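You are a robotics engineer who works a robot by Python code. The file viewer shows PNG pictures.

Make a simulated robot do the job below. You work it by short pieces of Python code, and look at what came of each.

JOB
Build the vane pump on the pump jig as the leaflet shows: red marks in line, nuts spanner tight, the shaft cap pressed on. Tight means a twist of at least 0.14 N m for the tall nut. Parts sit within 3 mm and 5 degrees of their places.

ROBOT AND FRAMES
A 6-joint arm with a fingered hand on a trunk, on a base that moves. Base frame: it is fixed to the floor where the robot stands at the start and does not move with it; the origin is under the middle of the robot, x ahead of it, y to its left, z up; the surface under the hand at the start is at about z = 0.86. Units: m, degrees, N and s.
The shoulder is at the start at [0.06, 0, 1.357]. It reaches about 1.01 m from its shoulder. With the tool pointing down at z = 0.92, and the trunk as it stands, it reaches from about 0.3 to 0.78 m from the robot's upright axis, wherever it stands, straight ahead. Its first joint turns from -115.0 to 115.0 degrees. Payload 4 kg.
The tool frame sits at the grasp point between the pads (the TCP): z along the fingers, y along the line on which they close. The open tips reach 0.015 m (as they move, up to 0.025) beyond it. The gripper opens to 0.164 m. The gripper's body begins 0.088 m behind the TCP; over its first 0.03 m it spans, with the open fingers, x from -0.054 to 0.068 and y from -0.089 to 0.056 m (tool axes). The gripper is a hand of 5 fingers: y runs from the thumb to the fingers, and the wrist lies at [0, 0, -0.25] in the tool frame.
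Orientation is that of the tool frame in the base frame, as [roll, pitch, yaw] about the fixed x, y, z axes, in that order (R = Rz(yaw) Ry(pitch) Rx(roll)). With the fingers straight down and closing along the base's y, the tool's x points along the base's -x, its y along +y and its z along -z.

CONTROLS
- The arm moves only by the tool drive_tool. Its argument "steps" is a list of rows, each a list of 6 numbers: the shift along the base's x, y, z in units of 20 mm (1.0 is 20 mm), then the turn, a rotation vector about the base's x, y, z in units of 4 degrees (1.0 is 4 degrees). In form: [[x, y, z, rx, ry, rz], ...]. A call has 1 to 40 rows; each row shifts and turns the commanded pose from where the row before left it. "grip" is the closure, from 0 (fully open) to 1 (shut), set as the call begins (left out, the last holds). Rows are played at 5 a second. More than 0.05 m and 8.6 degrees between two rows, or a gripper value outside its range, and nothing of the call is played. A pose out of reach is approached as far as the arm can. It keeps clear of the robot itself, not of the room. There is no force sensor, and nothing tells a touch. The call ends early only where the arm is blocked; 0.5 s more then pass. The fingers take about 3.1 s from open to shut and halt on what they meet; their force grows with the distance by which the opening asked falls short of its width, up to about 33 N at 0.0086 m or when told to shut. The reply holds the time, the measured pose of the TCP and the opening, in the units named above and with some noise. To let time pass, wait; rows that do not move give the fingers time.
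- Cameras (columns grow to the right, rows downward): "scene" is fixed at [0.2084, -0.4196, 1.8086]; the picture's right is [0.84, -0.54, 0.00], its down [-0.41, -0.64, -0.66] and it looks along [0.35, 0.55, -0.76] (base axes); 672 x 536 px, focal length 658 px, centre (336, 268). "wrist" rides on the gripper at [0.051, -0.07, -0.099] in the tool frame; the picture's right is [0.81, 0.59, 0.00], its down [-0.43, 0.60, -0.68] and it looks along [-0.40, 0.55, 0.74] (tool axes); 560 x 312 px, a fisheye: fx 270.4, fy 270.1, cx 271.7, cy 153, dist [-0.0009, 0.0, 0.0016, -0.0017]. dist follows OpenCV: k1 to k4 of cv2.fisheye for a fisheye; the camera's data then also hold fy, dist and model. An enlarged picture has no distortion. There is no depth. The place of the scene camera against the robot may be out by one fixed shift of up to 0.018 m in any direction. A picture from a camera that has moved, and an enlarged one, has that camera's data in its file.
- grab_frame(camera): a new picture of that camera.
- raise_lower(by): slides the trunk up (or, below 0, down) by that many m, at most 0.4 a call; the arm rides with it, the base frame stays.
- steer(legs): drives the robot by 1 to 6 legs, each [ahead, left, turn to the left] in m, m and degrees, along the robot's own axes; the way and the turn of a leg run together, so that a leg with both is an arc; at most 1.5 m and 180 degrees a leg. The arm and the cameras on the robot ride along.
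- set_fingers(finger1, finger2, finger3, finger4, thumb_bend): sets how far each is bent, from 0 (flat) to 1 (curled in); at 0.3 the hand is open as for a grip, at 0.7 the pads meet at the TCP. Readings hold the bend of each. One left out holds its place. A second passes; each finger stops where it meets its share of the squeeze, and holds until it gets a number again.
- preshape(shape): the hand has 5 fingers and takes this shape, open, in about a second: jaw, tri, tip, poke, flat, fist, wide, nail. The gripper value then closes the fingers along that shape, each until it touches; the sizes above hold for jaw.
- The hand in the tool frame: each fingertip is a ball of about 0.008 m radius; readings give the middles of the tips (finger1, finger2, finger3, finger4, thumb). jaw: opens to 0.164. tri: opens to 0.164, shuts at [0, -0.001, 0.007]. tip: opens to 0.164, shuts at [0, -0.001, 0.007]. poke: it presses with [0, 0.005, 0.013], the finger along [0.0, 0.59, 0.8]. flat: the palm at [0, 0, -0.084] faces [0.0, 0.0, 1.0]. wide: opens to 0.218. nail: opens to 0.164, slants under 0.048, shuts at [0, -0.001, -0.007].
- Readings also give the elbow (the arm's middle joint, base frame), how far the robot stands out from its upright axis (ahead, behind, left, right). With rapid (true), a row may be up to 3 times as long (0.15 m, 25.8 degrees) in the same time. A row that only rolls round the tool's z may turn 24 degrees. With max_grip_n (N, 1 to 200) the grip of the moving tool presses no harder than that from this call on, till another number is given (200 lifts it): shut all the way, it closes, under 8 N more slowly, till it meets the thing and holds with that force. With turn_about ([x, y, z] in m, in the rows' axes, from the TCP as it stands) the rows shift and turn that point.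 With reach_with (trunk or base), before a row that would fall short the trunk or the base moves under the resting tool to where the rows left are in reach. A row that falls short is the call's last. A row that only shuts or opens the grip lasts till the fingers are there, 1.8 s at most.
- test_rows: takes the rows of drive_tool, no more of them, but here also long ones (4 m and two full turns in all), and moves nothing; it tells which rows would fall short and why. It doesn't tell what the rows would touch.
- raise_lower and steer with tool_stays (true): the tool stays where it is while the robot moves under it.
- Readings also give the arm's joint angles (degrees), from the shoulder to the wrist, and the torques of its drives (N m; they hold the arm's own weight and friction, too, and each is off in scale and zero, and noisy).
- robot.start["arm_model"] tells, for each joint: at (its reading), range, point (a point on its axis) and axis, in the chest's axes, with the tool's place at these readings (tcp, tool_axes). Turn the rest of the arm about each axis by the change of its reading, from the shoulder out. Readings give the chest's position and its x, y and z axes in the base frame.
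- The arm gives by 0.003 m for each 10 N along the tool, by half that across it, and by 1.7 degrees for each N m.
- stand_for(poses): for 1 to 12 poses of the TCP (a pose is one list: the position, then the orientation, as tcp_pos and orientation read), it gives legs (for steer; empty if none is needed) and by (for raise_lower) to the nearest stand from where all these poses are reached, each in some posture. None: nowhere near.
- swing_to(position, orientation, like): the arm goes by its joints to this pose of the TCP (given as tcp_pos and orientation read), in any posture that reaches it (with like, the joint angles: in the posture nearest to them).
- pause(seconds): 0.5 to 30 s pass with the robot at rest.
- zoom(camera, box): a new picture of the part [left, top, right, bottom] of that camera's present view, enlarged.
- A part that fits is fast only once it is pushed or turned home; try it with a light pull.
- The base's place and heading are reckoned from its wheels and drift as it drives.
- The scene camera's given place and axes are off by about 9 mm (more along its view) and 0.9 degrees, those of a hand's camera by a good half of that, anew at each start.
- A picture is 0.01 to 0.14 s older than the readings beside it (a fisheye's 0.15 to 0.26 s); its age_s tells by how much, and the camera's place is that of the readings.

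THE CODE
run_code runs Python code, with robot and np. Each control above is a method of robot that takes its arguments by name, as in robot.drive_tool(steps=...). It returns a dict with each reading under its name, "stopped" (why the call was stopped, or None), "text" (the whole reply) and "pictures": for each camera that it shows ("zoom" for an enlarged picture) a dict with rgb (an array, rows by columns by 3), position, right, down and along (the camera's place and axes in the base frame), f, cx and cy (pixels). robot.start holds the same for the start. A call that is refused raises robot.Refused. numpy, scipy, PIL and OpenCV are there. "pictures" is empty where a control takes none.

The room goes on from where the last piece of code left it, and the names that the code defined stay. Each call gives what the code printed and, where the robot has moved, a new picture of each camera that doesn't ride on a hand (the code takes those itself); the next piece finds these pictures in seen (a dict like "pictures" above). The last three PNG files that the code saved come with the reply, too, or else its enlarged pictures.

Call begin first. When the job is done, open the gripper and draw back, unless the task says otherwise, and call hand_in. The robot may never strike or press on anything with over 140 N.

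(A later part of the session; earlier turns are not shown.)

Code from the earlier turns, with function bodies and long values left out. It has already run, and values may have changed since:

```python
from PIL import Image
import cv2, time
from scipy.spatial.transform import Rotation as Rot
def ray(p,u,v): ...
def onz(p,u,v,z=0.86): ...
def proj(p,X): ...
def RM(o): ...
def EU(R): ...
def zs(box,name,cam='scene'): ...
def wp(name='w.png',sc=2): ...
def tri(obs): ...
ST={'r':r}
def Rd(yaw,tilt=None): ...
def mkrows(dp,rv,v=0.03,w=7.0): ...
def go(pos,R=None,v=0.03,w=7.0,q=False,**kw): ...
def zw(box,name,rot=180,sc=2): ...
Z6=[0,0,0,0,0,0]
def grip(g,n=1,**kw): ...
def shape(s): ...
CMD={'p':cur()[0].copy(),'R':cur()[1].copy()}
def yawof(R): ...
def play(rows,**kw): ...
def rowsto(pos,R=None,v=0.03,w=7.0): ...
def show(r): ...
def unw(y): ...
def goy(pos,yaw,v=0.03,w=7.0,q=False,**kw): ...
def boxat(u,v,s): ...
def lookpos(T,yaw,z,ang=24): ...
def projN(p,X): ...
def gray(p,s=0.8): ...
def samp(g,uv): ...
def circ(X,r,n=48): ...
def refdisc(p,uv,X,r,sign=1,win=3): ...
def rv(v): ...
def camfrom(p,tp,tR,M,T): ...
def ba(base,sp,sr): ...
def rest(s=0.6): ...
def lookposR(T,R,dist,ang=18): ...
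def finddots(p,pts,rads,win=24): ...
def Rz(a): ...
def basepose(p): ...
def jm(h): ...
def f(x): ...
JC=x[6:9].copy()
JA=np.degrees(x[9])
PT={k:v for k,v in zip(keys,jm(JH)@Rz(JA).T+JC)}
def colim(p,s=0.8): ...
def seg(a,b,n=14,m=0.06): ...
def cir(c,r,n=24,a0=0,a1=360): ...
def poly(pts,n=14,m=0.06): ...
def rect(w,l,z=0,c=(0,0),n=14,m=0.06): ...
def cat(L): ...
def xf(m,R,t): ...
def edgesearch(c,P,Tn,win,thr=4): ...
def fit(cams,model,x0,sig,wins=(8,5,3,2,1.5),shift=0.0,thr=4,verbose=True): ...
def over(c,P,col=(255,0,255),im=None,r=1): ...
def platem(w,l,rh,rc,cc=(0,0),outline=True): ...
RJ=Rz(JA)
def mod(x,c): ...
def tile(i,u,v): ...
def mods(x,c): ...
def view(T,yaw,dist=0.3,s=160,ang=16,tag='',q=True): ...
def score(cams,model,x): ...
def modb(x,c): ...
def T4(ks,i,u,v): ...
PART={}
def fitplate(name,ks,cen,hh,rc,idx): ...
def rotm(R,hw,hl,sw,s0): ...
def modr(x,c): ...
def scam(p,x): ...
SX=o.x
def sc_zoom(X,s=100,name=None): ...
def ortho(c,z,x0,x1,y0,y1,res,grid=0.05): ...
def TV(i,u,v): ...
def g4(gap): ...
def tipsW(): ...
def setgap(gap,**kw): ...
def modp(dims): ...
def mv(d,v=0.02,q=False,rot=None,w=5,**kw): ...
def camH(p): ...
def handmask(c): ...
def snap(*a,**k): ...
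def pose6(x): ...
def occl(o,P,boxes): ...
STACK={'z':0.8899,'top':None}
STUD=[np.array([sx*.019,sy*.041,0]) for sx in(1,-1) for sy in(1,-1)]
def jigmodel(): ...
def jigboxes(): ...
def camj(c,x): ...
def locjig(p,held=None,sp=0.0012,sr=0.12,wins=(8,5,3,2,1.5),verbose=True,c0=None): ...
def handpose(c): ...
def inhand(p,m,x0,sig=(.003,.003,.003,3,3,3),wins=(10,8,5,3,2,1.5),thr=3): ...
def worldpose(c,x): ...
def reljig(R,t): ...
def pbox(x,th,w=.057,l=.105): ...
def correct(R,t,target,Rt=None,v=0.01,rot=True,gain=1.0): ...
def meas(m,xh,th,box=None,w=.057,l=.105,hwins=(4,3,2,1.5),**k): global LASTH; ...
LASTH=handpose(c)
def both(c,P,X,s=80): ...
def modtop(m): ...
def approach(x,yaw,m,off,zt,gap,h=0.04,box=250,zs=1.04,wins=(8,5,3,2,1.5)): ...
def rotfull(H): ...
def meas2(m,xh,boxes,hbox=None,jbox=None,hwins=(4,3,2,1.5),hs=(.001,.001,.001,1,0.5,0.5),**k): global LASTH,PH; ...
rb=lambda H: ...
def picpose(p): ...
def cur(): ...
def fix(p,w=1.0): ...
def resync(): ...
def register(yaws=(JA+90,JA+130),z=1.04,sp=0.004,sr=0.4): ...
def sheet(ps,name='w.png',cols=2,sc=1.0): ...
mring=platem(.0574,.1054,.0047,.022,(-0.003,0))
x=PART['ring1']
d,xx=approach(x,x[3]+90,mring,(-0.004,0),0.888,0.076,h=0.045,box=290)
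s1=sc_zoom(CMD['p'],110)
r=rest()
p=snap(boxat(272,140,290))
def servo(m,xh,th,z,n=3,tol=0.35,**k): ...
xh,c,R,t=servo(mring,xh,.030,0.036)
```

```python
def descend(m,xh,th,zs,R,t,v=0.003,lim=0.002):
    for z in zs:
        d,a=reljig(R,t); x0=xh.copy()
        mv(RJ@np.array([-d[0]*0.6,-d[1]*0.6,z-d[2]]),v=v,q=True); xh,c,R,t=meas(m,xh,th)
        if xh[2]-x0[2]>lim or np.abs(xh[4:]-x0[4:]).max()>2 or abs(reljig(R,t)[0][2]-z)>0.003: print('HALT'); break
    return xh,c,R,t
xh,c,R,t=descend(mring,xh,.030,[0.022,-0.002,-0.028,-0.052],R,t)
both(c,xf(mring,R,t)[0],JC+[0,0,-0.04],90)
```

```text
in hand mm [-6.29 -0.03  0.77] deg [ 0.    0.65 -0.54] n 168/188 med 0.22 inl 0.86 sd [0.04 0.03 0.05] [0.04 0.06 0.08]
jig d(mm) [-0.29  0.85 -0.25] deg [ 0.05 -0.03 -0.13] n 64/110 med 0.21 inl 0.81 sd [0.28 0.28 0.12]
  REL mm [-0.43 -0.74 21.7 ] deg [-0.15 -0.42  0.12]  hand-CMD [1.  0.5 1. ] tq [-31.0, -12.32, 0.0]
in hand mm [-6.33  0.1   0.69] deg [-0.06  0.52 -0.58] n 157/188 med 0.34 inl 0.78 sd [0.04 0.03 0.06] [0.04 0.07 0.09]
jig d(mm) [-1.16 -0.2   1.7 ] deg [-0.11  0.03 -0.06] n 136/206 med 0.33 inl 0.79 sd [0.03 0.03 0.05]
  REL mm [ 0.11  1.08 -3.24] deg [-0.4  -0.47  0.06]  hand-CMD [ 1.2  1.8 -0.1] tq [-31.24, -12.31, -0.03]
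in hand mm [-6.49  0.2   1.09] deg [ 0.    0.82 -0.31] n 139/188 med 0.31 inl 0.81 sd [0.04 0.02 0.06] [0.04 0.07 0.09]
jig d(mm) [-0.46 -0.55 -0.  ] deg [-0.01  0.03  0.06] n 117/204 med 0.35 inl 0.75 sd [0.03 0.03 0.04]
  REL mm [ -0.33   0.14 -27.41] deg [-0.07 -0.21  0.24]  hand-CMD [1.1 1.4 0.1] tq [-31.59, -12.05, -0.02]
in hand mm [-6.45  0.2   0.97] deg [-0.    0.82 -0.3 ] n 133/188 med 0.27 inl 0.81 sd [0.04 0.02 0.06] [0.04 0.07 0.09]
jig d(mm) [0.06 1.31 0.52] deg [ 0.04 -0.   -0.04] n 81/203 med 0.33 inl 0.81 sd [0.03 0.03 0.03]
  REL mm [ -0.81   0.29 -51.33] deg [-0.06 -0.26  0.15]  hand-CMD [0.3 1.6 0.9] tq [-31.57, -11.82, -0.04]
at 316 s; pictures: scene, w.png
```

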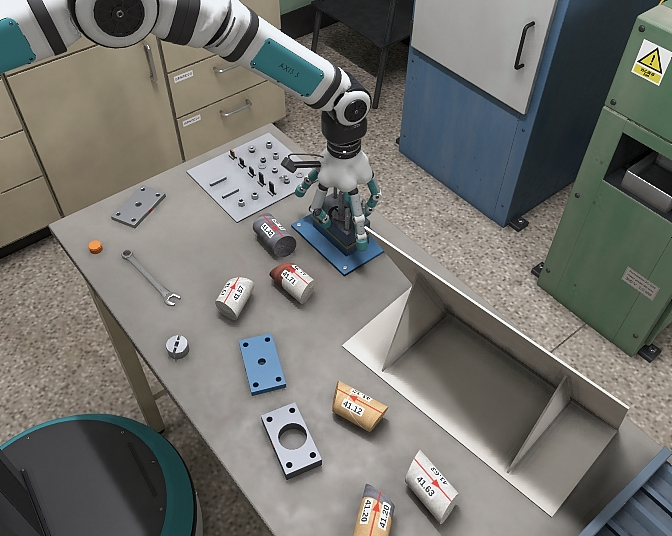

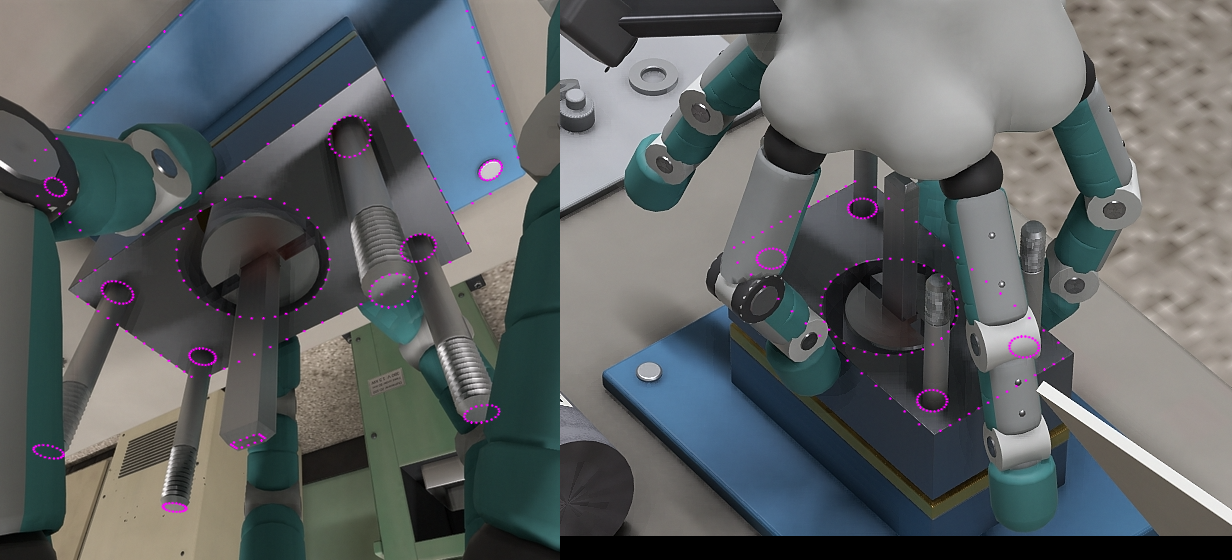

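```python
mv([0.0005,-0.0002,-0.004],v=0.001,q=True); print(rest()['joint torques'])
setgap(0.08); rest(); mv([0,0,0.105],v=0.015,q=True); STACK['z']=0.926
def inspect(yaws,z=1.03,s=230):
    cs=[]
    for yaw in yaws:
        goy([JC[0],JC[1],z],yaw,q=True); rest(); cs.append(locjig(snap(boxat(272,120,s))))
    return cs
cs=inspect([JA+90,JA+36,JA+150])
xr,inf=fit(cs,modtop(mring),[JC[0],JC[1],0.926,JA],[.001,.001,.002,1],wins=(5,4,3,2,1.5)); print(RJ.T@(xr[:3]-JC))
xx,inf=fit(cs,modr,[JC[0],JC[1],0.9255,JA,.0176,.0064,.0103,.0047,.0076],[.001,.001,.002,2,.0005,0,0,.0005,.0005],wins=(4,3,2,1.5)); print(RJ.T@(xx[:3]-JC))
sheet([over(c,np.vstack([modr(xx,c)[0],modtop(mring)(xr,c)[0]]),r=0.6) for c in cs],cols=3)
```

```text
[0.29, -27.95, 0.45, -9.68, 0.44, -0.21, 0.23]
jig d(mm) [-1.85  0.71 -0.53] deg [-0.   -0.05  0.04] n 144/228 med 0.36 inl 0.69 sd [0.06 0.05 0.08]
jig d(mm) [-0.72  2.21 -1.44] deg [ 0.03 -0.13  0.07] n 162/242 med 0.34 inl 0.81 sd [0.04 0.05 0.09]
jig d(mm) [ 0.36  0.83 -0.15] deg [-0.06  0.1   0.  ] n 139/230 med 0.38 inl 0.74 sd [0.06 0.05 0.07]
fit [0.7263 0.3139 0.9262 4.9516] n 392/564 med 0.37 inl 0.75
[ 0.0006 -0.0005 -0.0547]
fit [0.7259 0.314  0.9258 5.0997 0.0178 0.0064 0.0103 0.0047 0.0076] n 141/204 med 0.13 inl 0.91
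[ 0.0002 -0.0004 -0.0551]
at 330 s; pictures: scene, w.png
```

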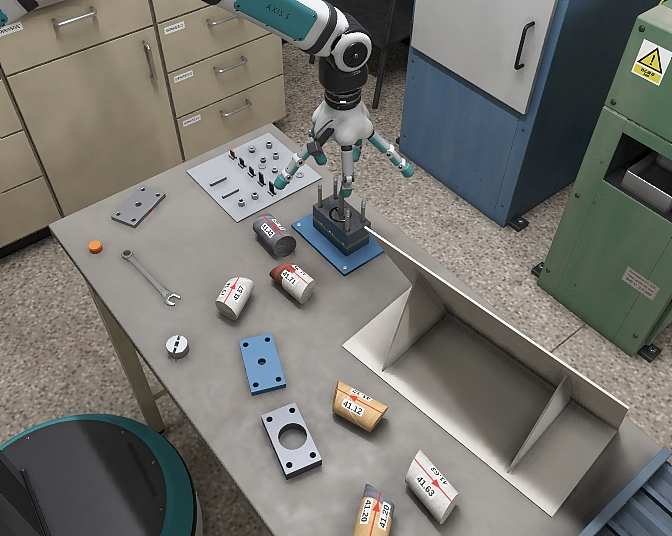

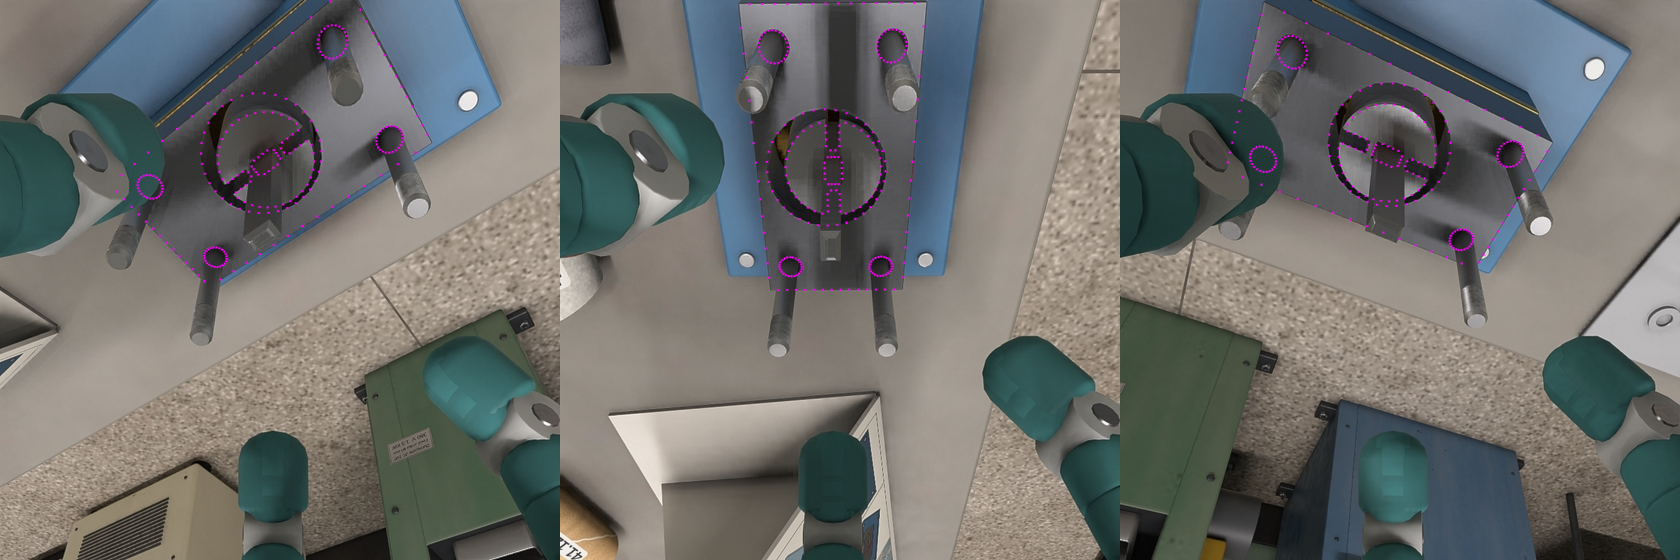

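```python
SLOT=dict(x=xx.copy(),ring=xr.copy())
def sf(**k):
    r=robot.set_fingers(**k); ST['r']=r; return r
def ft(idx=(0,1,2,3,4)): return [list(np.round(np.array(ST['r']['fingertips'][i])*1000,1)) for i in idx]
def pf(idx=(0,1,2,3,4)): print('bend',ST['r']['bend'],' '.join(str(np.round(np.array(ST['r']['fingertips'][i])*1000,1)) for i in idx))
goy([0.66,0.5,1.03],100,q=True)
vv=[]
V=(PT['v1']+PT['v2'])/2-[0,0,0.012]
for yaw in (130,75,5):
    vv.append(view(V,yaw,0.19,170,10))
sheet(vv,cols=3)
mv([0,0,0.04],q=True)
sf(finger2=0,finger3=0,thumb_bend=0,finger1=0.5,finger4=0.5); pf()
for b in (0.6,0.63,0.66,0.68,0.70,0.75):
    sf(finger1=b,finger4=b); pf((0,3))
mv([0,0,0.002],q=True); pf()
```

```text
bend [0.35, 0.27, 0.27, 0.35, 0.32] [ 74.5 -23.9   9.9] [54.5 75.6  0. ] [-56.1  77.2  -0.5] [-74.7 -23.6   9.9] [   0.2 -102.    -3. ]
bend [0.58, 0.07, 0.04, 0.59, 0.0] [30.  -9.   7.8] [-28.2  -8.4   7.1]
bend [0.63, 0.07, 0.02, 0.63, 0.0] [20.9 -6.4  5.4] [-22.1  -6.7   6.3]
bend [0.66, 0.07, 0.02, 0.66, 0.0] [15.  -5.4  5.5] [-15.4  -4.8   6.6]
bend [0.68, 0.07, 0.02, 0.68, 0.0] [12.  -4.3  5.7] [-12.6  -3.3   7.3]
bend [0.7, 0.07, 0.02, 0.69, 0.0] [ 7.4 -3.3  6.6] [-7.9 -1.9  7. ]
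bend [0.72, 0.07, 0.02, 0.72, 0.0] [5.6 0.1 3.7] [-6.6 -0.6  4.2]
bend [0.72, 0.07, 0.02, 0.72, 0.0] [5.6 0.1 3.7] [67.9 94.1 -9.8] [-68.7  95.4 -10. ] [-6.6 -0.6  4.2] [   0.3 -118.9  -12.5]
at 349 s; pictures: scene, w.png
```

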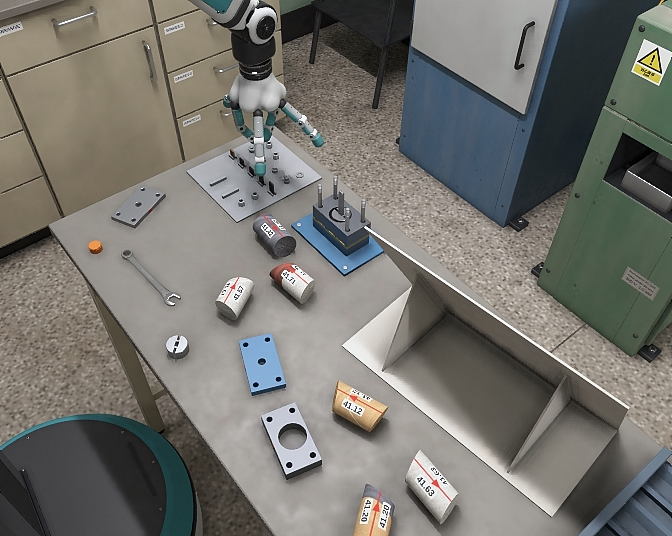

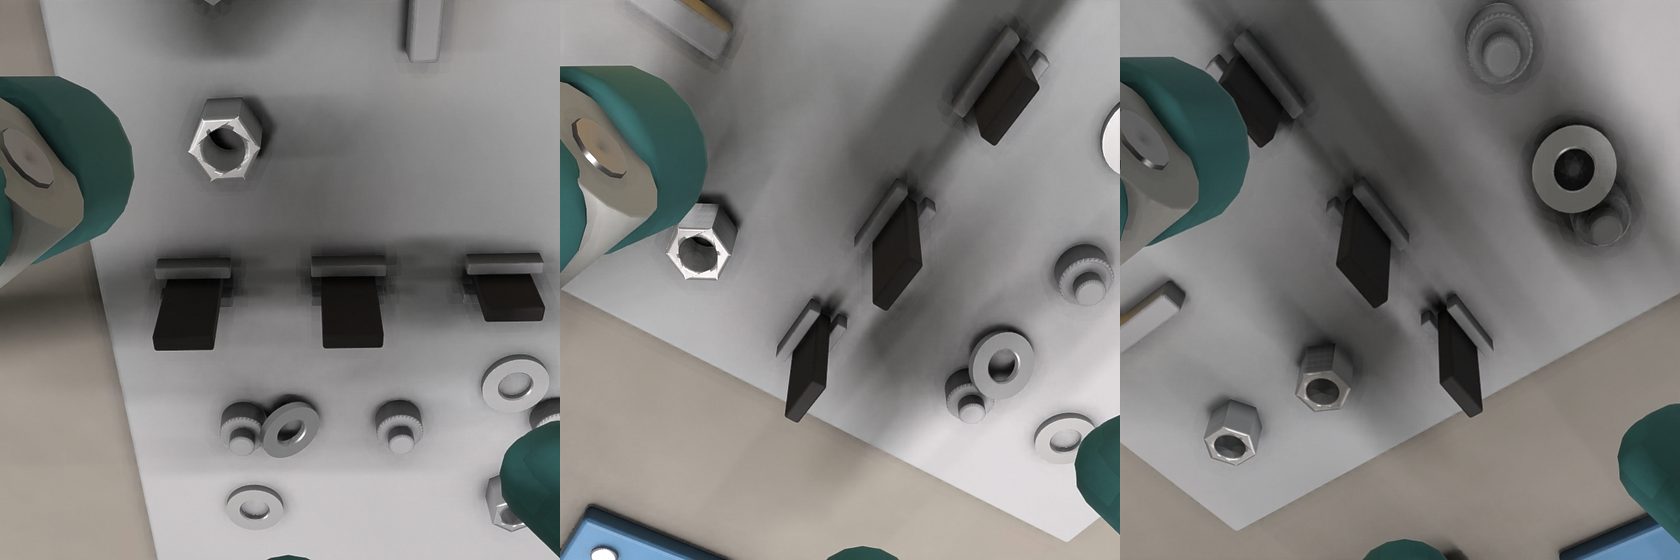

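```python
import itertools
def boxedges(o,R,t,h,zmin=None,n=8,m=0.12,sil=True,bottom=True):
    "unit-box edge samples on the silhouette as seen from o; box centre t, half sizes h"
    a=(o-t)@R; L=[]
    for ax in range(3):
        i,j=[k for k in range(3) if k!=ax]
        for si,sj in itertools.product((1,-1),(1,-1)):
            vi=a[i]*si>h[i]; vj=a[j]*sj>h[j]
            if (vi!=vj) or (not sil and vi and vj):
                A=np.zeros(3);B=np.zeros(3);A[i]=B[i]=si;A[j]=B[j]=sj;A[ax]=-1;B[ax]=1
                if ax!=2 and A[2]<0 and not bottom: continue
                if ax==2 and zmin is not None: A[2]=zmin
                L.append(seg(A,B,n*2 if ax==2 else (n if ax==1 else 3),m if ax!=0 else 0.3))
    return cat(L)
def vanemodel(cams,x0,H,**k):
    "x: top centre, yaw, tilt x, tilt y, thickness, width"
    R,t=pose6(x0); U={id(c['rgb']):boxedges(c['position'],R,t-R@[0,0,H/2],np.array([x0[6],x0[7],H])/2,**k) for c in cams}
    def mod(x,c):
        P,Tn=U[id(c['rgb'])]; return xf((P*np.array([x[6],x[7],H])/2-[0,0,H/2],Tn),*pose6(x))
    return mod
ims=[c['rgb'].copy() for c in vv]
for n,H in (('v1',.029),('v2',.029),('v3',.019)):
    x0=np.array([*PT[n],4.7,0,0,.004,.013]); cs_=vv if n!='v3' else vv[:2]
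    mod=vanemodel(cs_,x0,H,zmin=-0.3 if H>0.02 else 0.1,bottom=False)
    x,inf=fit(cs_,mod,x0,[.002,.002,.001,2,1,2,.0005,.001],wins=(14,10,6,4,3,2,1.5),shift=0.0006); PART[n]=x
    for i,c in enumerate(inf['cams']): ims[i]=over(c,mod(x,c)[0],im=ims[i],r=0.6)
sheet(ims,cols=3)
```

```text
fit [ 0.6751  0.4944  0.8937  4.8001 -0.0977 -0.0664  0.0036  0.0131] n 129/129 med 0.13 inl 1.00
fit [ 0.6719  0.5318  0.8936  4.817  -0.062  -0.0255  0.0035  0.0132] n 129/129 med 0.12 inl 1.00
fit [ 0.6692  0.5698  0.8835  5.0795 -0.0428 -0.1158  0.0035  0.0131] n 86/86 med 0.04 inl 1.00
at 349 s; pictures: w.png
```

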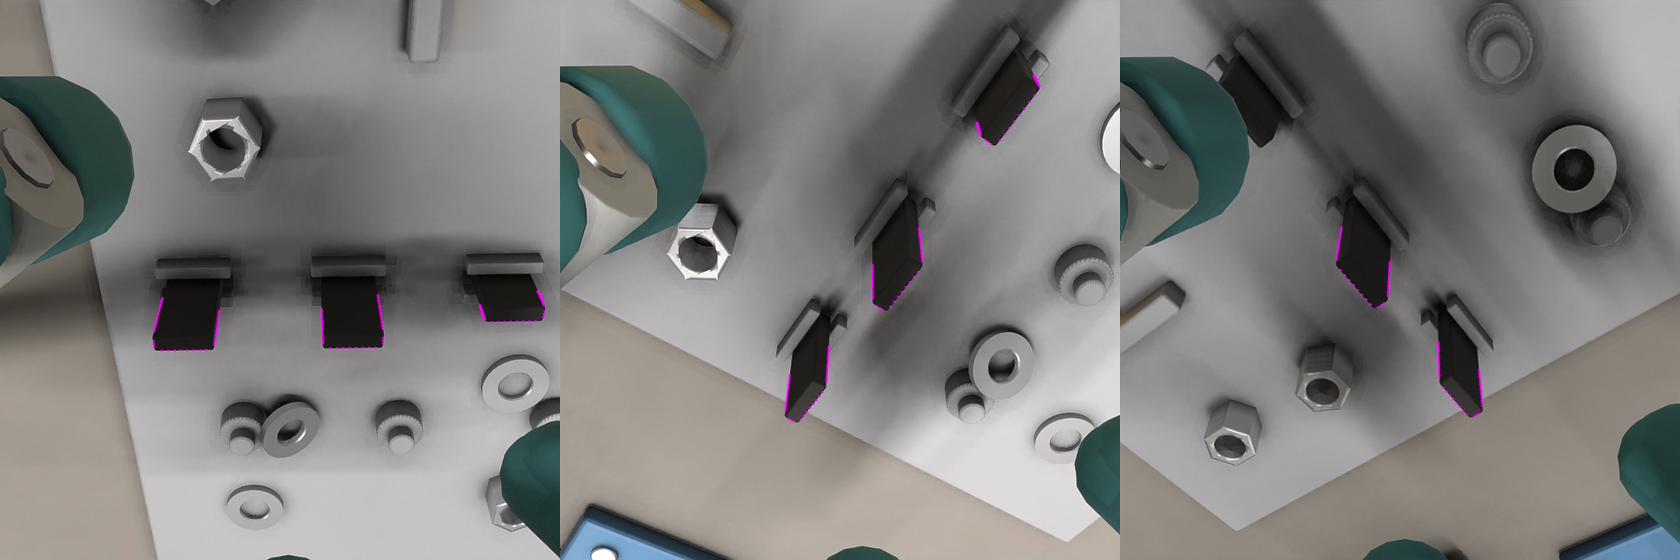

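```python
def hover_vane(n,H,yaw,h=0.022,depth=0.0045):
    x=PART[n]; R=Rd(yaw); gp=x[:3]-R@np.array([0,-0.0033,0]); gp[2]=x[2]-depth+0.0063
    goy([gp[0],gp[1],max(1.03,CMD['p'][2])],yaw,q=True)
    sf(finger1=0.62,finger4=0.62,thumb_bend=0.22,finger2=0.05,finger3=0.05); rest(); pf()
    goy(gp+[0,0,h],yaw,v=0.02,q=True); return look_vane(n,H,yaw,depth)
def look_vane(n,H,yaw,depth=0.0045):
    x=PART[n]; R=Rd(yaw); rest()
    c=fix(snap(boxat(272,125,170))); mod=vanemodel([c],x,H,zmin=-0.3 if H>0.02 else 0.1,bottom=False)
    xx,inf=fit([c],mod,x,[.002,.002,.0004,0.3,0.2,0.2,0,0],wins=(14,10,6,4,3,2,1.5))
    g2=xx[:3]-R@np.array([0,-0.0033,0]); g2[2]=xx[2]-depth+0.0063; d=g2-handpose(c)[1]; print('shift',d*1000)
    sheet([over(c,mod(xx,c)[0],r=0.7),sc_zoom(g2,110)['rgb']]); return d
d=hover_vane('v1',.029,184.8)
```

```text
bend [0.62, 0.08, 0.02, 0.62, 0.31] [22.1 -7.1  7.7] [67.9 94.1 -9.8] [-68.7  95.4 -10. ] [-23.3  -7.6   6.5] [  -0.9 -102.1    0.7]
fit [ 0.6749  0.4952  0.8934  4.7476 -0.1254 -0.0517  0.0036  0.0131] n 39/43 med 0.16 inl 0.92
shift [ -1.8631  -0.4428 -22.7531]
at 359 s; pictures: scene, w.png
```

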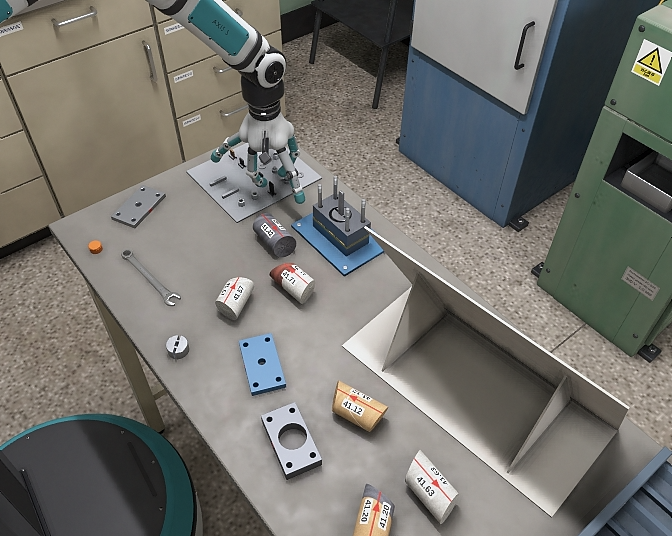

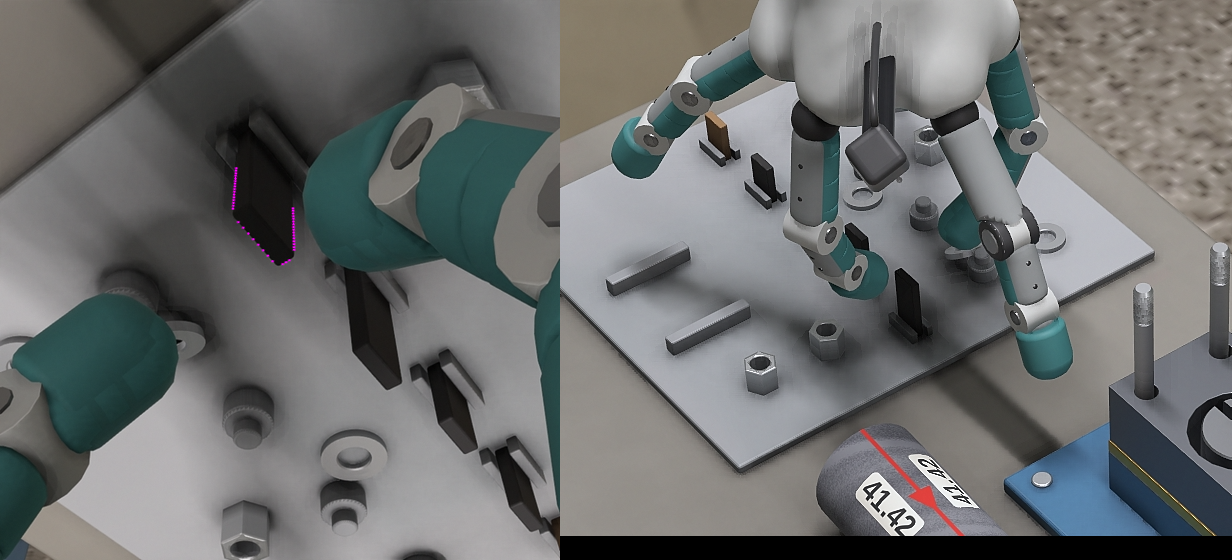

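```python
mv(d,v=0.006,q=True); sf(finger1=0.655,finger4=0.655); pf((0,3)); d=look_vane('v1',.029,184.8)
if np.abs(d).max()<0.003: mv(d,q=True)
r=robot.drive_tool(steps=[Z6],max_grip_n=8); ST['r']=r; pf()
sf(finger1=0.725,finger4=0.725); rest(); pf((0,3))
a=snap(boxat(272,135,130))
mv([0,0,0.03],v=0.004); rest(); pf((0,3))
b=snap(boxat(272,135,130)); sheet([a,b,sc_zoom(CMD['p'],60)],cols=3)
```

```text
bend [0.65, 0.08, 0.02, 0.65, 0.31] [18.8 -5.3  6.5] [-17.1  -5.9   5.6]
fit [ 0.6755  0.4953  0.8934  4.7165 -0.0516  0.0153  0.0036  0.0131] n 43/43 med 0.04 inl 1.00
shift [ 0.3651 -0.9661 -0.6081]
bend [0.65, 0.08, 0.02, 0.65, 0.31] [18.8 -5.3  6.5] [67.9 94.1 -9.8] [-68.7  95.4 -10. ] [-17.1  -5.9   5.6] [   0.2 -102.2    1.6]
bend [0.7, 0.08, 0.02, 0.69, 0.31] [ 8.7 -2.7  6.3] [-8.8 -2.3  6.7]
t 366.2 p [0.6754, 0.5008, 0.9271] o [-180.0, -0.1, -174.9] gap 0.0854 res [ 2.8  2.   3.  -0.   0.1  0.2] J7 -86.4 
bend [0.7, 0.08, 0.02, 0.7, 0.31] [ 8.7 -2.7  6.3] [-8.  -2.3  6.3]
at 367 s; pictures: scene, w.png
```

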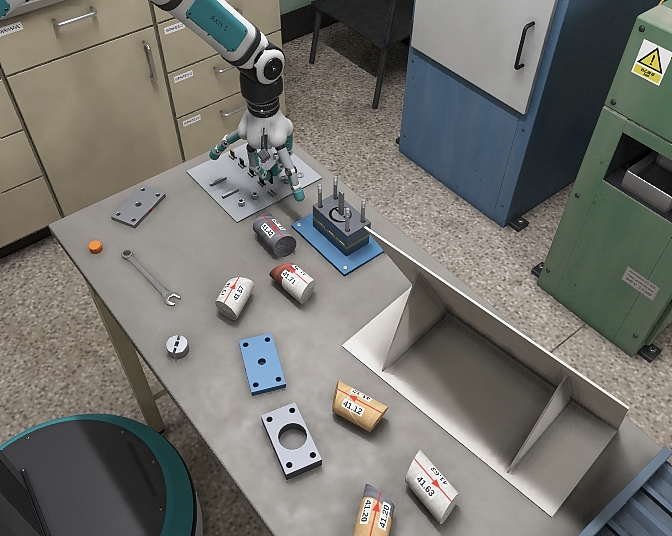

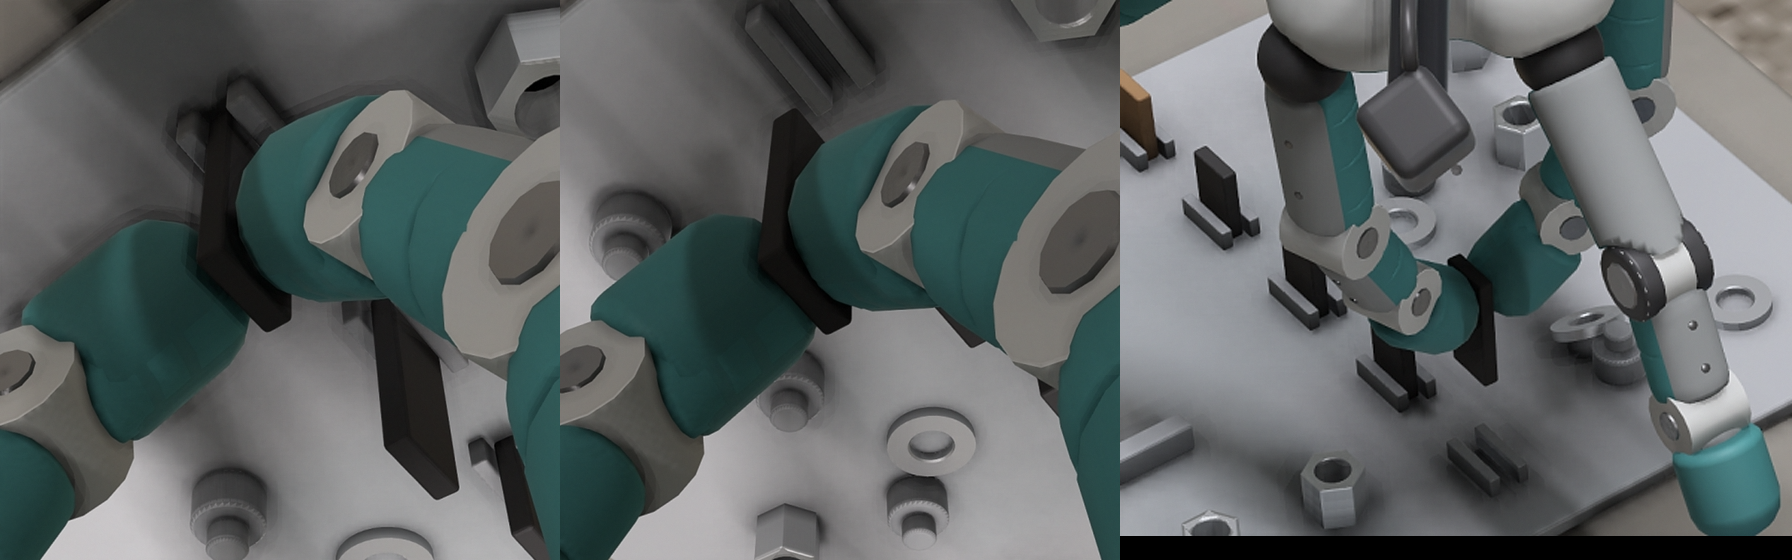

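```python
def studsil(o,z0,z1,n=10):
    L=[]
    for s in STUD:
        c=JC+RJ@s; v=c-o; u=np.array([-v[1],v[0],0]); u/=np.linalg.norm(u)
        for sg in(1,-1): L.append(seg(np.r_[c[:2],z0]+sg*u*0.004,np.r_[c[:2],z1]+sg*u*0.004,n,0))
    return L
def scjig(z,extra=None,verbose=True):
    "shift the scene camera so that the jig fits"
    P,Tn=jigmodel(); L=[(P,Tn)]+studsil(z['position'],STACK['z']+0.004,0.978)+([extra] if extra is not None else []); P,Tn=cat(L)
    v=~occl(z['position'],P,jigboxes()[:1]); P,Tn=P[v],Tn[v]; z['hand']=handmask(z)
    x,inf=fit([z],lambda x,c:(P-x[0]*z['right']-x[1]*z['down'],Tn),[0,0],[.001,.001],wins=(4,3,2,1.5),verbose=False)
    if verbose: print('scene shift',x*1000,inf['n'],round(inf['med'],2))
    return dict(z,position=z['position']+x[0]*z['right']+x[1]*z['down'],vis=P),x
z0=sc_zoom(JC-[0,0,0.04],90); z1,xs_=scjig(z0,modtop(mring)(SLOT['ring'],None))
SX[3:]+=xs_[0]*z0['right']+xs_[1]*z0['down']
def findvane(H,xh,cs_sc=None):
    "joint fit of the held vane in the wrist and scene pictures; returns in-hand pose and world pose of its top"
    global LASTH
    rest(); pz=snap(boxat(272,125,130)); pj=snap(boxat(272,130,270))
    R0,t0=pose6(xh); c=locjig(pj,[(R0,t0-R0@[0,0,H/2],(.002,.007,H/2))],verbose=True); LASTH=RH,pH=handpose(c)
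    cw=dict(pz,position=c['position'],right=c['right'],down=c['down'],along=c['along'])
    Rw,tw=RH@R0,pH+RH@t0; z=sc_zoom(tw-[0,0,0.02],90); z['hand']=handmask(z)
    e=Rot.from_matrix(Rw).as_euler('ZYX',degrees=True); x0=np.array([*tw,e[0],e[2],e[1],.0036,.0131])
    return cw,z,x0,RH,pH
xh=np.array([-0.0033,0,-0.0018,90,0,0]); H=.0292
mv([0,0,1.04-CMD['p'][2]],q=True)
tp=JC+RJ@np.array([0,-0.0112,0]); goy([tp[0]-0.002,tp[1]-0.002,1.04],JA+180,v=0.02,q=True)
goy([tp[0]-0.002,tp[1]-0.002,1.02],JA+180,v=0.01)
cw,z,x0,RH,pH=findvane(H,xh); print(x0,reljig(RH,pH))
mod=vanemodel([cw,z],x0,H)
sheet([over(cw,mod(x0,cw)[0],r=0.7),over(z,mod(x0,z)[0],r=0.7),over(z1,z1['vis'],r=0.6)],cols=3)
```

```text
scene shift [-0.158   0.3779] 364 0.48
t 372.4 p [0.7259, 0.306, 1.0234] o [179.9, -0.1, -174.9] gap 0.0853 res [1.7 2.2 3.4 0.1 0.1 0.1] J7 -103.7 
jig d(mm) [-1.29  0.56  1.33] deg [-0.    0.1   0.04] n 139/205 med 0.34 inl 0.73 sd [0.06 0.05 0.09]
[   0.7266    0.301     1.0204 -174.9308   -0.0939   -0.0318    0.0036    0.0131] (array([-0.0002, -0.01  ,  0.0413]), array([ 0.0989, -0.0486, 90.2304]))
at 373 s; pictures: scene, w.png
```

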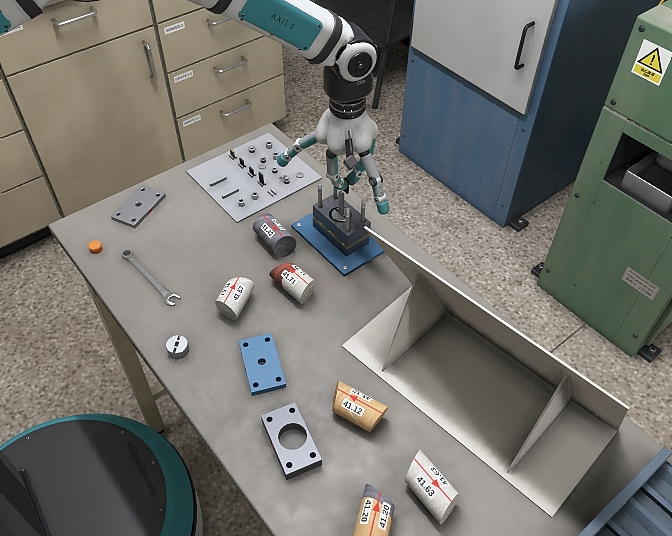

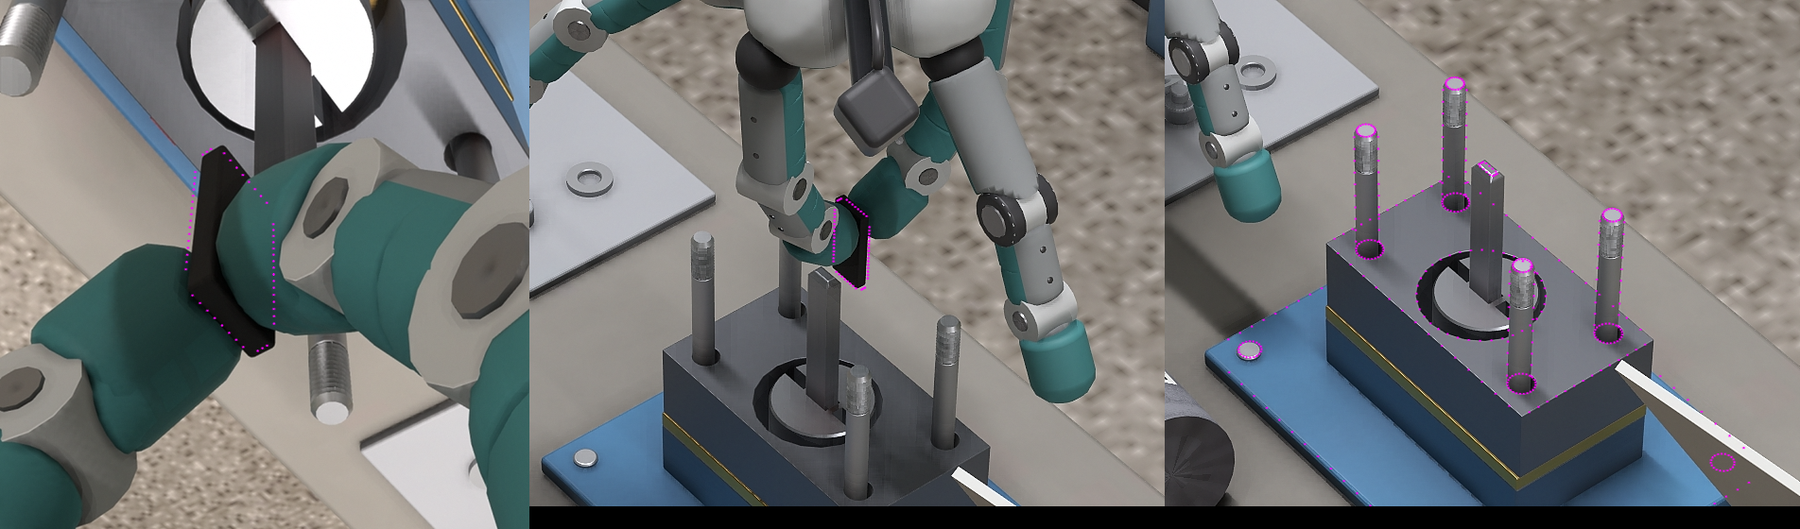

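```python
def vanefit(cw,z,x0,RH,pH,H,wins=(14,10,6,4,3,2,1.5),sig=(.0015,.0015,.0015,1.5,3,3,0,0),both_=True):
    cams=[dict(cw,hand=np.zeros_like(cw['hand'])),dict(z,hand=np.zeros_like(z['hand']))]
    if not both_: cams=cams[:1]
    R,t=pose6(x0); U={}
    B=[(RH,pH+RH@np.array([-0.005,s*0.017,-0.003]),(0.011,0.0142,0.0125)) for s in(1,-1)]+jigboxes()[1:]
    for c in cams:
        P,Tn=boxedges(c['position'],R,t-R@[0,0,H/2],np.array([x0[6],x0[7],H])/2,n=12,m=0.08)
        W=xf((P*np.array([x0[6],x0[7],H])/2-[0,0,H/2],Tn),R,t)[0]; v=~occl(c['position'],W,B); U[id(c['rgb'])]=(P[v],Tn[v])
    def mod(x,c):
        P,Tn=U[id(c['rgb'])]; return xf((P*np.array([x[6],x[7],H])/2-[0,0,H/2],Tn),*pose6(x))
    x,inf=fit(cams,mod,x0,sig,wins=wins,thr=2.5,verbose=False); R,t=pose6(x)
    Rh=RH.T@R; e=Rot.from_matrix(Rh).as_euler('ZYX',degrees=True); xh=np.array([*(RH.T@(t-pH)),e[0],e[2],e[1]])
    print('vane in hand',(xh[:3]*1000).round(2),xh[3:].round(2),'n %d/%d med %.2f inl %.2f'%(inf['n'],inf['tot'],inf['med'],inf['inl']),'sd',(inf['sd'][:3]*1000).round(2),inf['sd'][3:6].round(2))
    ims=[]
    for c,s,k in zip(cams,(560,187),(1,3)):
        u,v=proj(c,t-R@[0,0,H/2]); u0=int(np.clip(u-s/2,0,c['rgb'].shape[1]-s)); v0=int(np.clip(v-s/2,0,c['rgb'].shape[0]-s))
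        im=cv2.resize(c['rgb'][v0:v0+s,u0:u0+s],None,fx=k,fy=k,interpolation=cv2.INTER_CUBIC); im=(255*(im/255.)**0.7).astype(np.uint8)
        ims.append(over(dict(c,rgb=im,f=c['f']*k,cx=(c['cx']-u0+0.5)*k-0.5,cy=(c['cy']-v0+0.5)*k-0.5),mod(x,c)[0],r=0.7))
    sheet(ims); return xh,R,t
xh,R,t=vanefit(cw,z,x0,RH,pH,H)
print(reljig(R,t-R@[0,0,H]))
```

```text
vane in hand [-3.33  1.14  0.19] [88.83  1.19 -0.17] n 18/18 med 0.04 inl 1.00 sd [0.61 0.81 0.28] [1.08 1.53 1.31]
(array([-0.0014, -0.0139,  0.0123]), array([  0.3378,   1.7125, 179.0562]))
at 373 s; pictures: w.png
```

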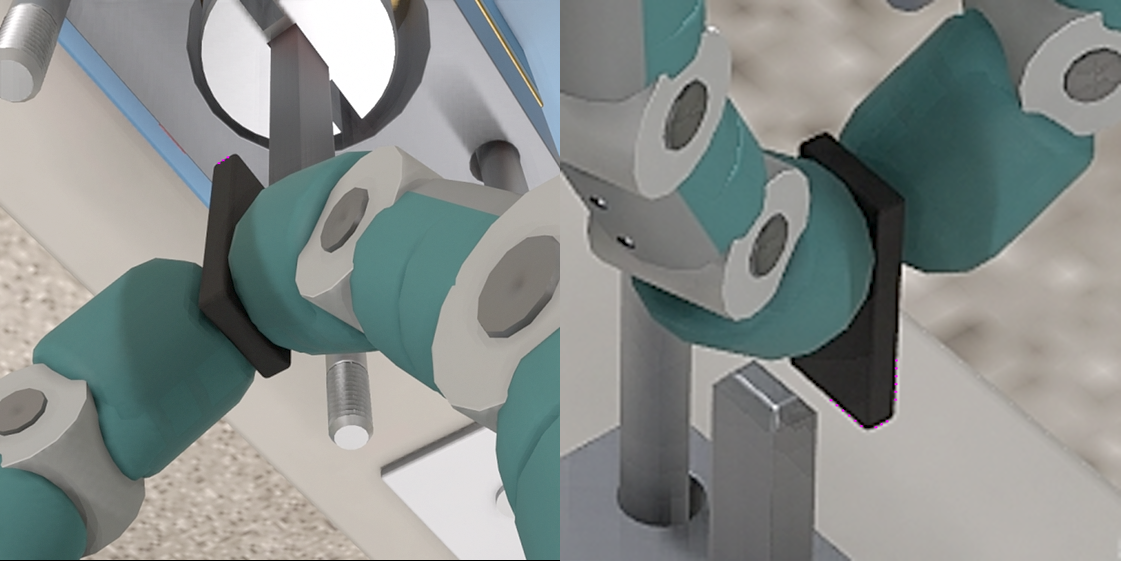

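```python
def occl_sph(o,P,S):
    hid=np.zeros(len(P),bool); d=P-o; L=np.linalg.norm(d,axis=1); d=d/L[:,None]
    for c,r in S:
        s=(c-o)@d.T; dist=np.linalg.norm((c-o)-d*s[:,None],axis=1); hid|=(dist<r)&(s<L)
    return hid
def vanefit(cw,z,x0,RH,pH,H,wins=(12,8,6,4,3,2,1.5),sig=(.0015,.0015,.0015,1.5,3,3,0,0),both_=True):
    cams=[dict(cw,hand=np.zeros_like(cw['hand'])),dict(z,hand=np.zeros_like(z['hand']))]
    if not both_: cams=cams[:1]
    R,t=pose6(x0); U={}
    for c in cams:
        s=np.sign((RH.T@(c['position']-pH))[1])
        S=[(pH+RH@np.array([-0.003-0.3*k,s*(0.0095+0.85*k),-0.0058+0.55*k]),0.0098) for k in np.arange(0,0.03,0.003)]
        P,Tn=boxedges(c['position'],R,t-R@[0,0,H/2],np.array([x0[6],x0[7],H])/2,n=12,m=0.08)
        W=xf((P*np.array([x0[6],x0[7],H])/2-[0,0,H/2],Tn),R,t)[0]; v=~occl(c['position'],W,jigboxes()[1:])&~occl_sph(c['position'],W,S)&(W[:,2]>STACK['z']+0.0005); U[id(c['rgb'])]=(P[v],Tn[v])
    def mod(x,c):
        P,Tn=U[id(c['rgb'])]; return xf((P*np.array([x[6],x[7],H])/2-[0,0,H/2],Tn),*pose6(x))
    x,inf=fit(cams,mod,x0,sig,wins=wins,thr=2.5,verbose=False); R,t=pose6(x)
    Rh=RH.T@R; e=Rot.from_matrix(Rh).as_euler('ZYX',degrees=True); xh=np.array([*(RH.T@(t-pH)),e[0],e[2],e[1]])
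    print('vane in hand',(xh[:3]*1000).round(2),xh[3:].round(2),'n %d/%d med %.2f inl %.2f'%(inf['n'],inf['tot'],inf['med'],inf['inl']),'sd',(inf['sd'][:3]*1000).round(2),inf['sd'][3:6].round(2))
    ims=[]
    for c,s,k in zip(cams,(280,187),(2,3)):
        u,v=proj(c,t-R@[0,0,H/2]); u0=int(np.clip(u-s/2,0,c['rgb'].shape[1]-s)); v0=int(np.clip(v-s/2,0,c['rgb'].shape[0]-s))
        im=cv2.resize(c['rgb'][v0:v0+s,u0:u0+s],None,fx=k,fy=k,interpolation=cv2.INTER_CUBIC); im=(255*(im/255.)**0.7).astype(np.uint8)
        ims.append(over(dict(c,rgb=im,f=c['f']*k,cx=(c['cx']-u0+0.5)*k-0.5,cy=(c['cy']-v0+0.5)*k-0.5),mod(x,c)[0],r=0.7))
    sheet(ims); return xh,R,t
R,t=RH@pose6(xh)[0],pH+RH@xh[:3]; e=Rot.from_matrix(R).as_euler('ZYX',degrees=True); x0=np.array([*t,e[0],e[2],e[1],.0036,.0131])
xh,R,t=vanefit(cw,z,x0,RH,pH,H)
print(reljig(R,t-R@[0,0,H]))
```

```text
vane in hand [-4.08  1.06  0.55] [87.68 -0.11 -0.77] n 101/103 med 0.25 inl 0.87 sd [0.06 0.09 0.12] [0.25 0.12 0.07]
(array([-0.0016, -0.014 ,  0.0126]), array([  1.2454,  -0.3326, 177.9057]))
at 373 s; pictures: w.png
```

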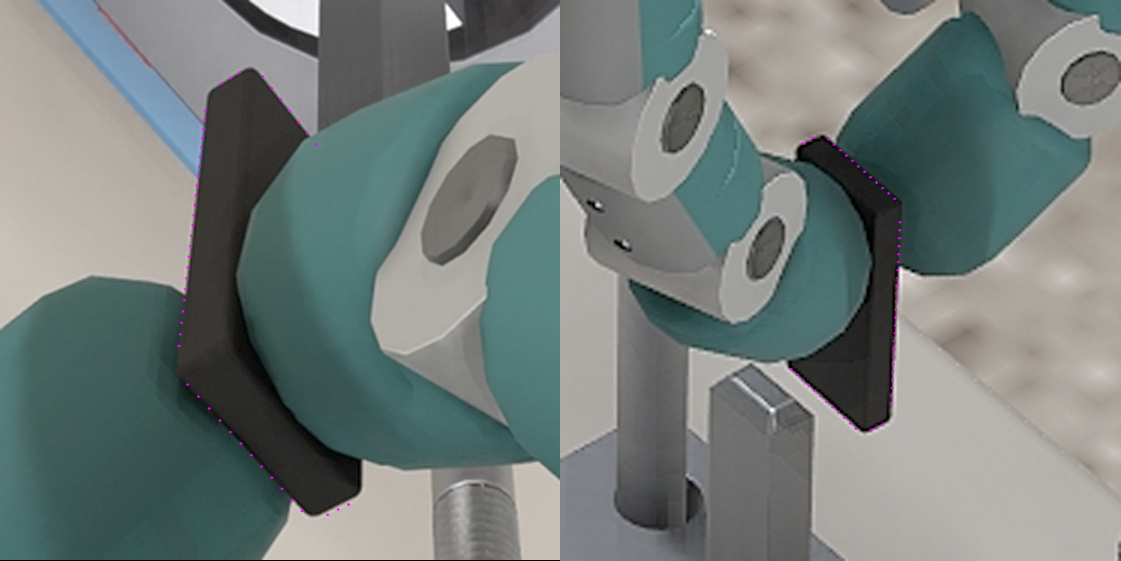

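```python
def vrel(R,t,H):
    Rs=Rz(SLOT['x'][3]); R2=R if (Rs.T@R)[0,0]>0 else R@Rz(180)
    b=t-R@[0,0,H]; return Rs.T@(b-SLOT['x'][:3]),np.degrees(Rot.from_matrix(Rs.T@R2).as_rotvec()),R2,b
def vstep(R,t,H,goal,rot=True,v=0.004,tilt=None):
    "bring the vane's bottom centre to goal (rotor frame)"
    d,a,R2,b=vrel(R,t,H); Rs=Rz(SLOT['x'][3]); Rg=Rs if tilt is None else Rs@rv(np.radians(tilt)); dR=Rg@R2.T if rot else np.eye(3); g=SLOT['x'][:3]+Rs@np.array(goal); pH=LASTH[1]
    mv(g+dR@(pH-b)-pH,v=v,rot=np.degrees(Rot.from_matrix(dR).as_rotvec()),q=True)
def vmeas(H,xh,**k):
    cw,z,x0,RH,pH=findvane(H,xh); k.setdefault('wins',(6,4,3,2,1.5)); k.setdefault('sig',(.0007,.0007,.0007,1,2,2,0,0))
    xh,R,t=vanefit(cw,z,x0,RH,pH,H,**k); d,a,_,_=vrel(R,t,H); print('  BOTTOM mm',(d*1000).round(2),'deg',a.round(2),'tq',ST['r']['joint torques'][1:6:2]); ST['cw']=cw; ST['z']=z; return xh,R,t
vstep(R,t,H,[0,-0.0146,0.062]); xh,R,t=vmeas(H,xh)
vstep(R,t,H,[0,-0.0146,0.02],rot=False,v=0.006); xh,R,t=vmeas(H,xh)
vstep(R,t,H,[0,-0.0146,0.003]); xh,R,t=vmeas(H,xh)
cw=ST['cw']; sheet([over(cw,np.vstack([modr(SLOT['x'],cw)[0],modtop(mring)(SLOT['ring'],cw)[0]]),r=0.7,im=(255*(cw['rgb']/255.)**0.6).astype(np.uint8)),ST['z']],name='b.png')
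```

```text
jig d(mm) [ 0.37  0.57 -0.69] deg [-0.11  0.05  0.02] n 139/204 med 0.34 inl 0.75 sd [0.05 0.05 0.09]
vane in hand [-4.02  1.09  0.64] [88.05  0.07 -0.86] n 97/103 med 0.17 inl 0.96 sd [0.06 0.09 0.12] [0.26 0.13 0.07]
  BOTTOM mm [ -0.32 -14.29  61.97] deg [-0.21 -0.09  0.26] tq [-24.98, -9.43, -0.1]
jig d(mm) [0.46 1.48 1.11] deg [-0.03 -0.1   0.15] n 126/205 med 0.37 inl 0.69 sd [0.04 0.04 0.06]
vane in hand [-3.77  0.72 -0.11] [87.36 -0.01 -0.95] n 79/83 med 0.26 inl 0.85 sd [0.1  0.15 0.2 ] [0.25 0.16 0.09]
  BOTTOM mm [  0.09 -13.47  19.06] deg [-0.15  0.02 -0.33] tq [-25.42, -9.02, -0.12]
jig d(mm) [-0.33  1.63  1.24] deg [-0.01 -0.    0.24] n 112/205 med 0.31 inl 0.76 sd [0.03 0.03 0.05]
vane in hand [-3.45  0.5  -0.46] [87.17  1.69 -2.19] n 46/51 med 0.10 inl 0.96 sd [0.12 0.19 0.25] [0.36 0.6  0.42]
  BOTTOM mm [  0.84 -15.36   3.02] deg [-1.84  1.38  0.08] tq [-25.89, -8.69, -0.25]
at 379 s; pictures: scene, w.png, b.png
```

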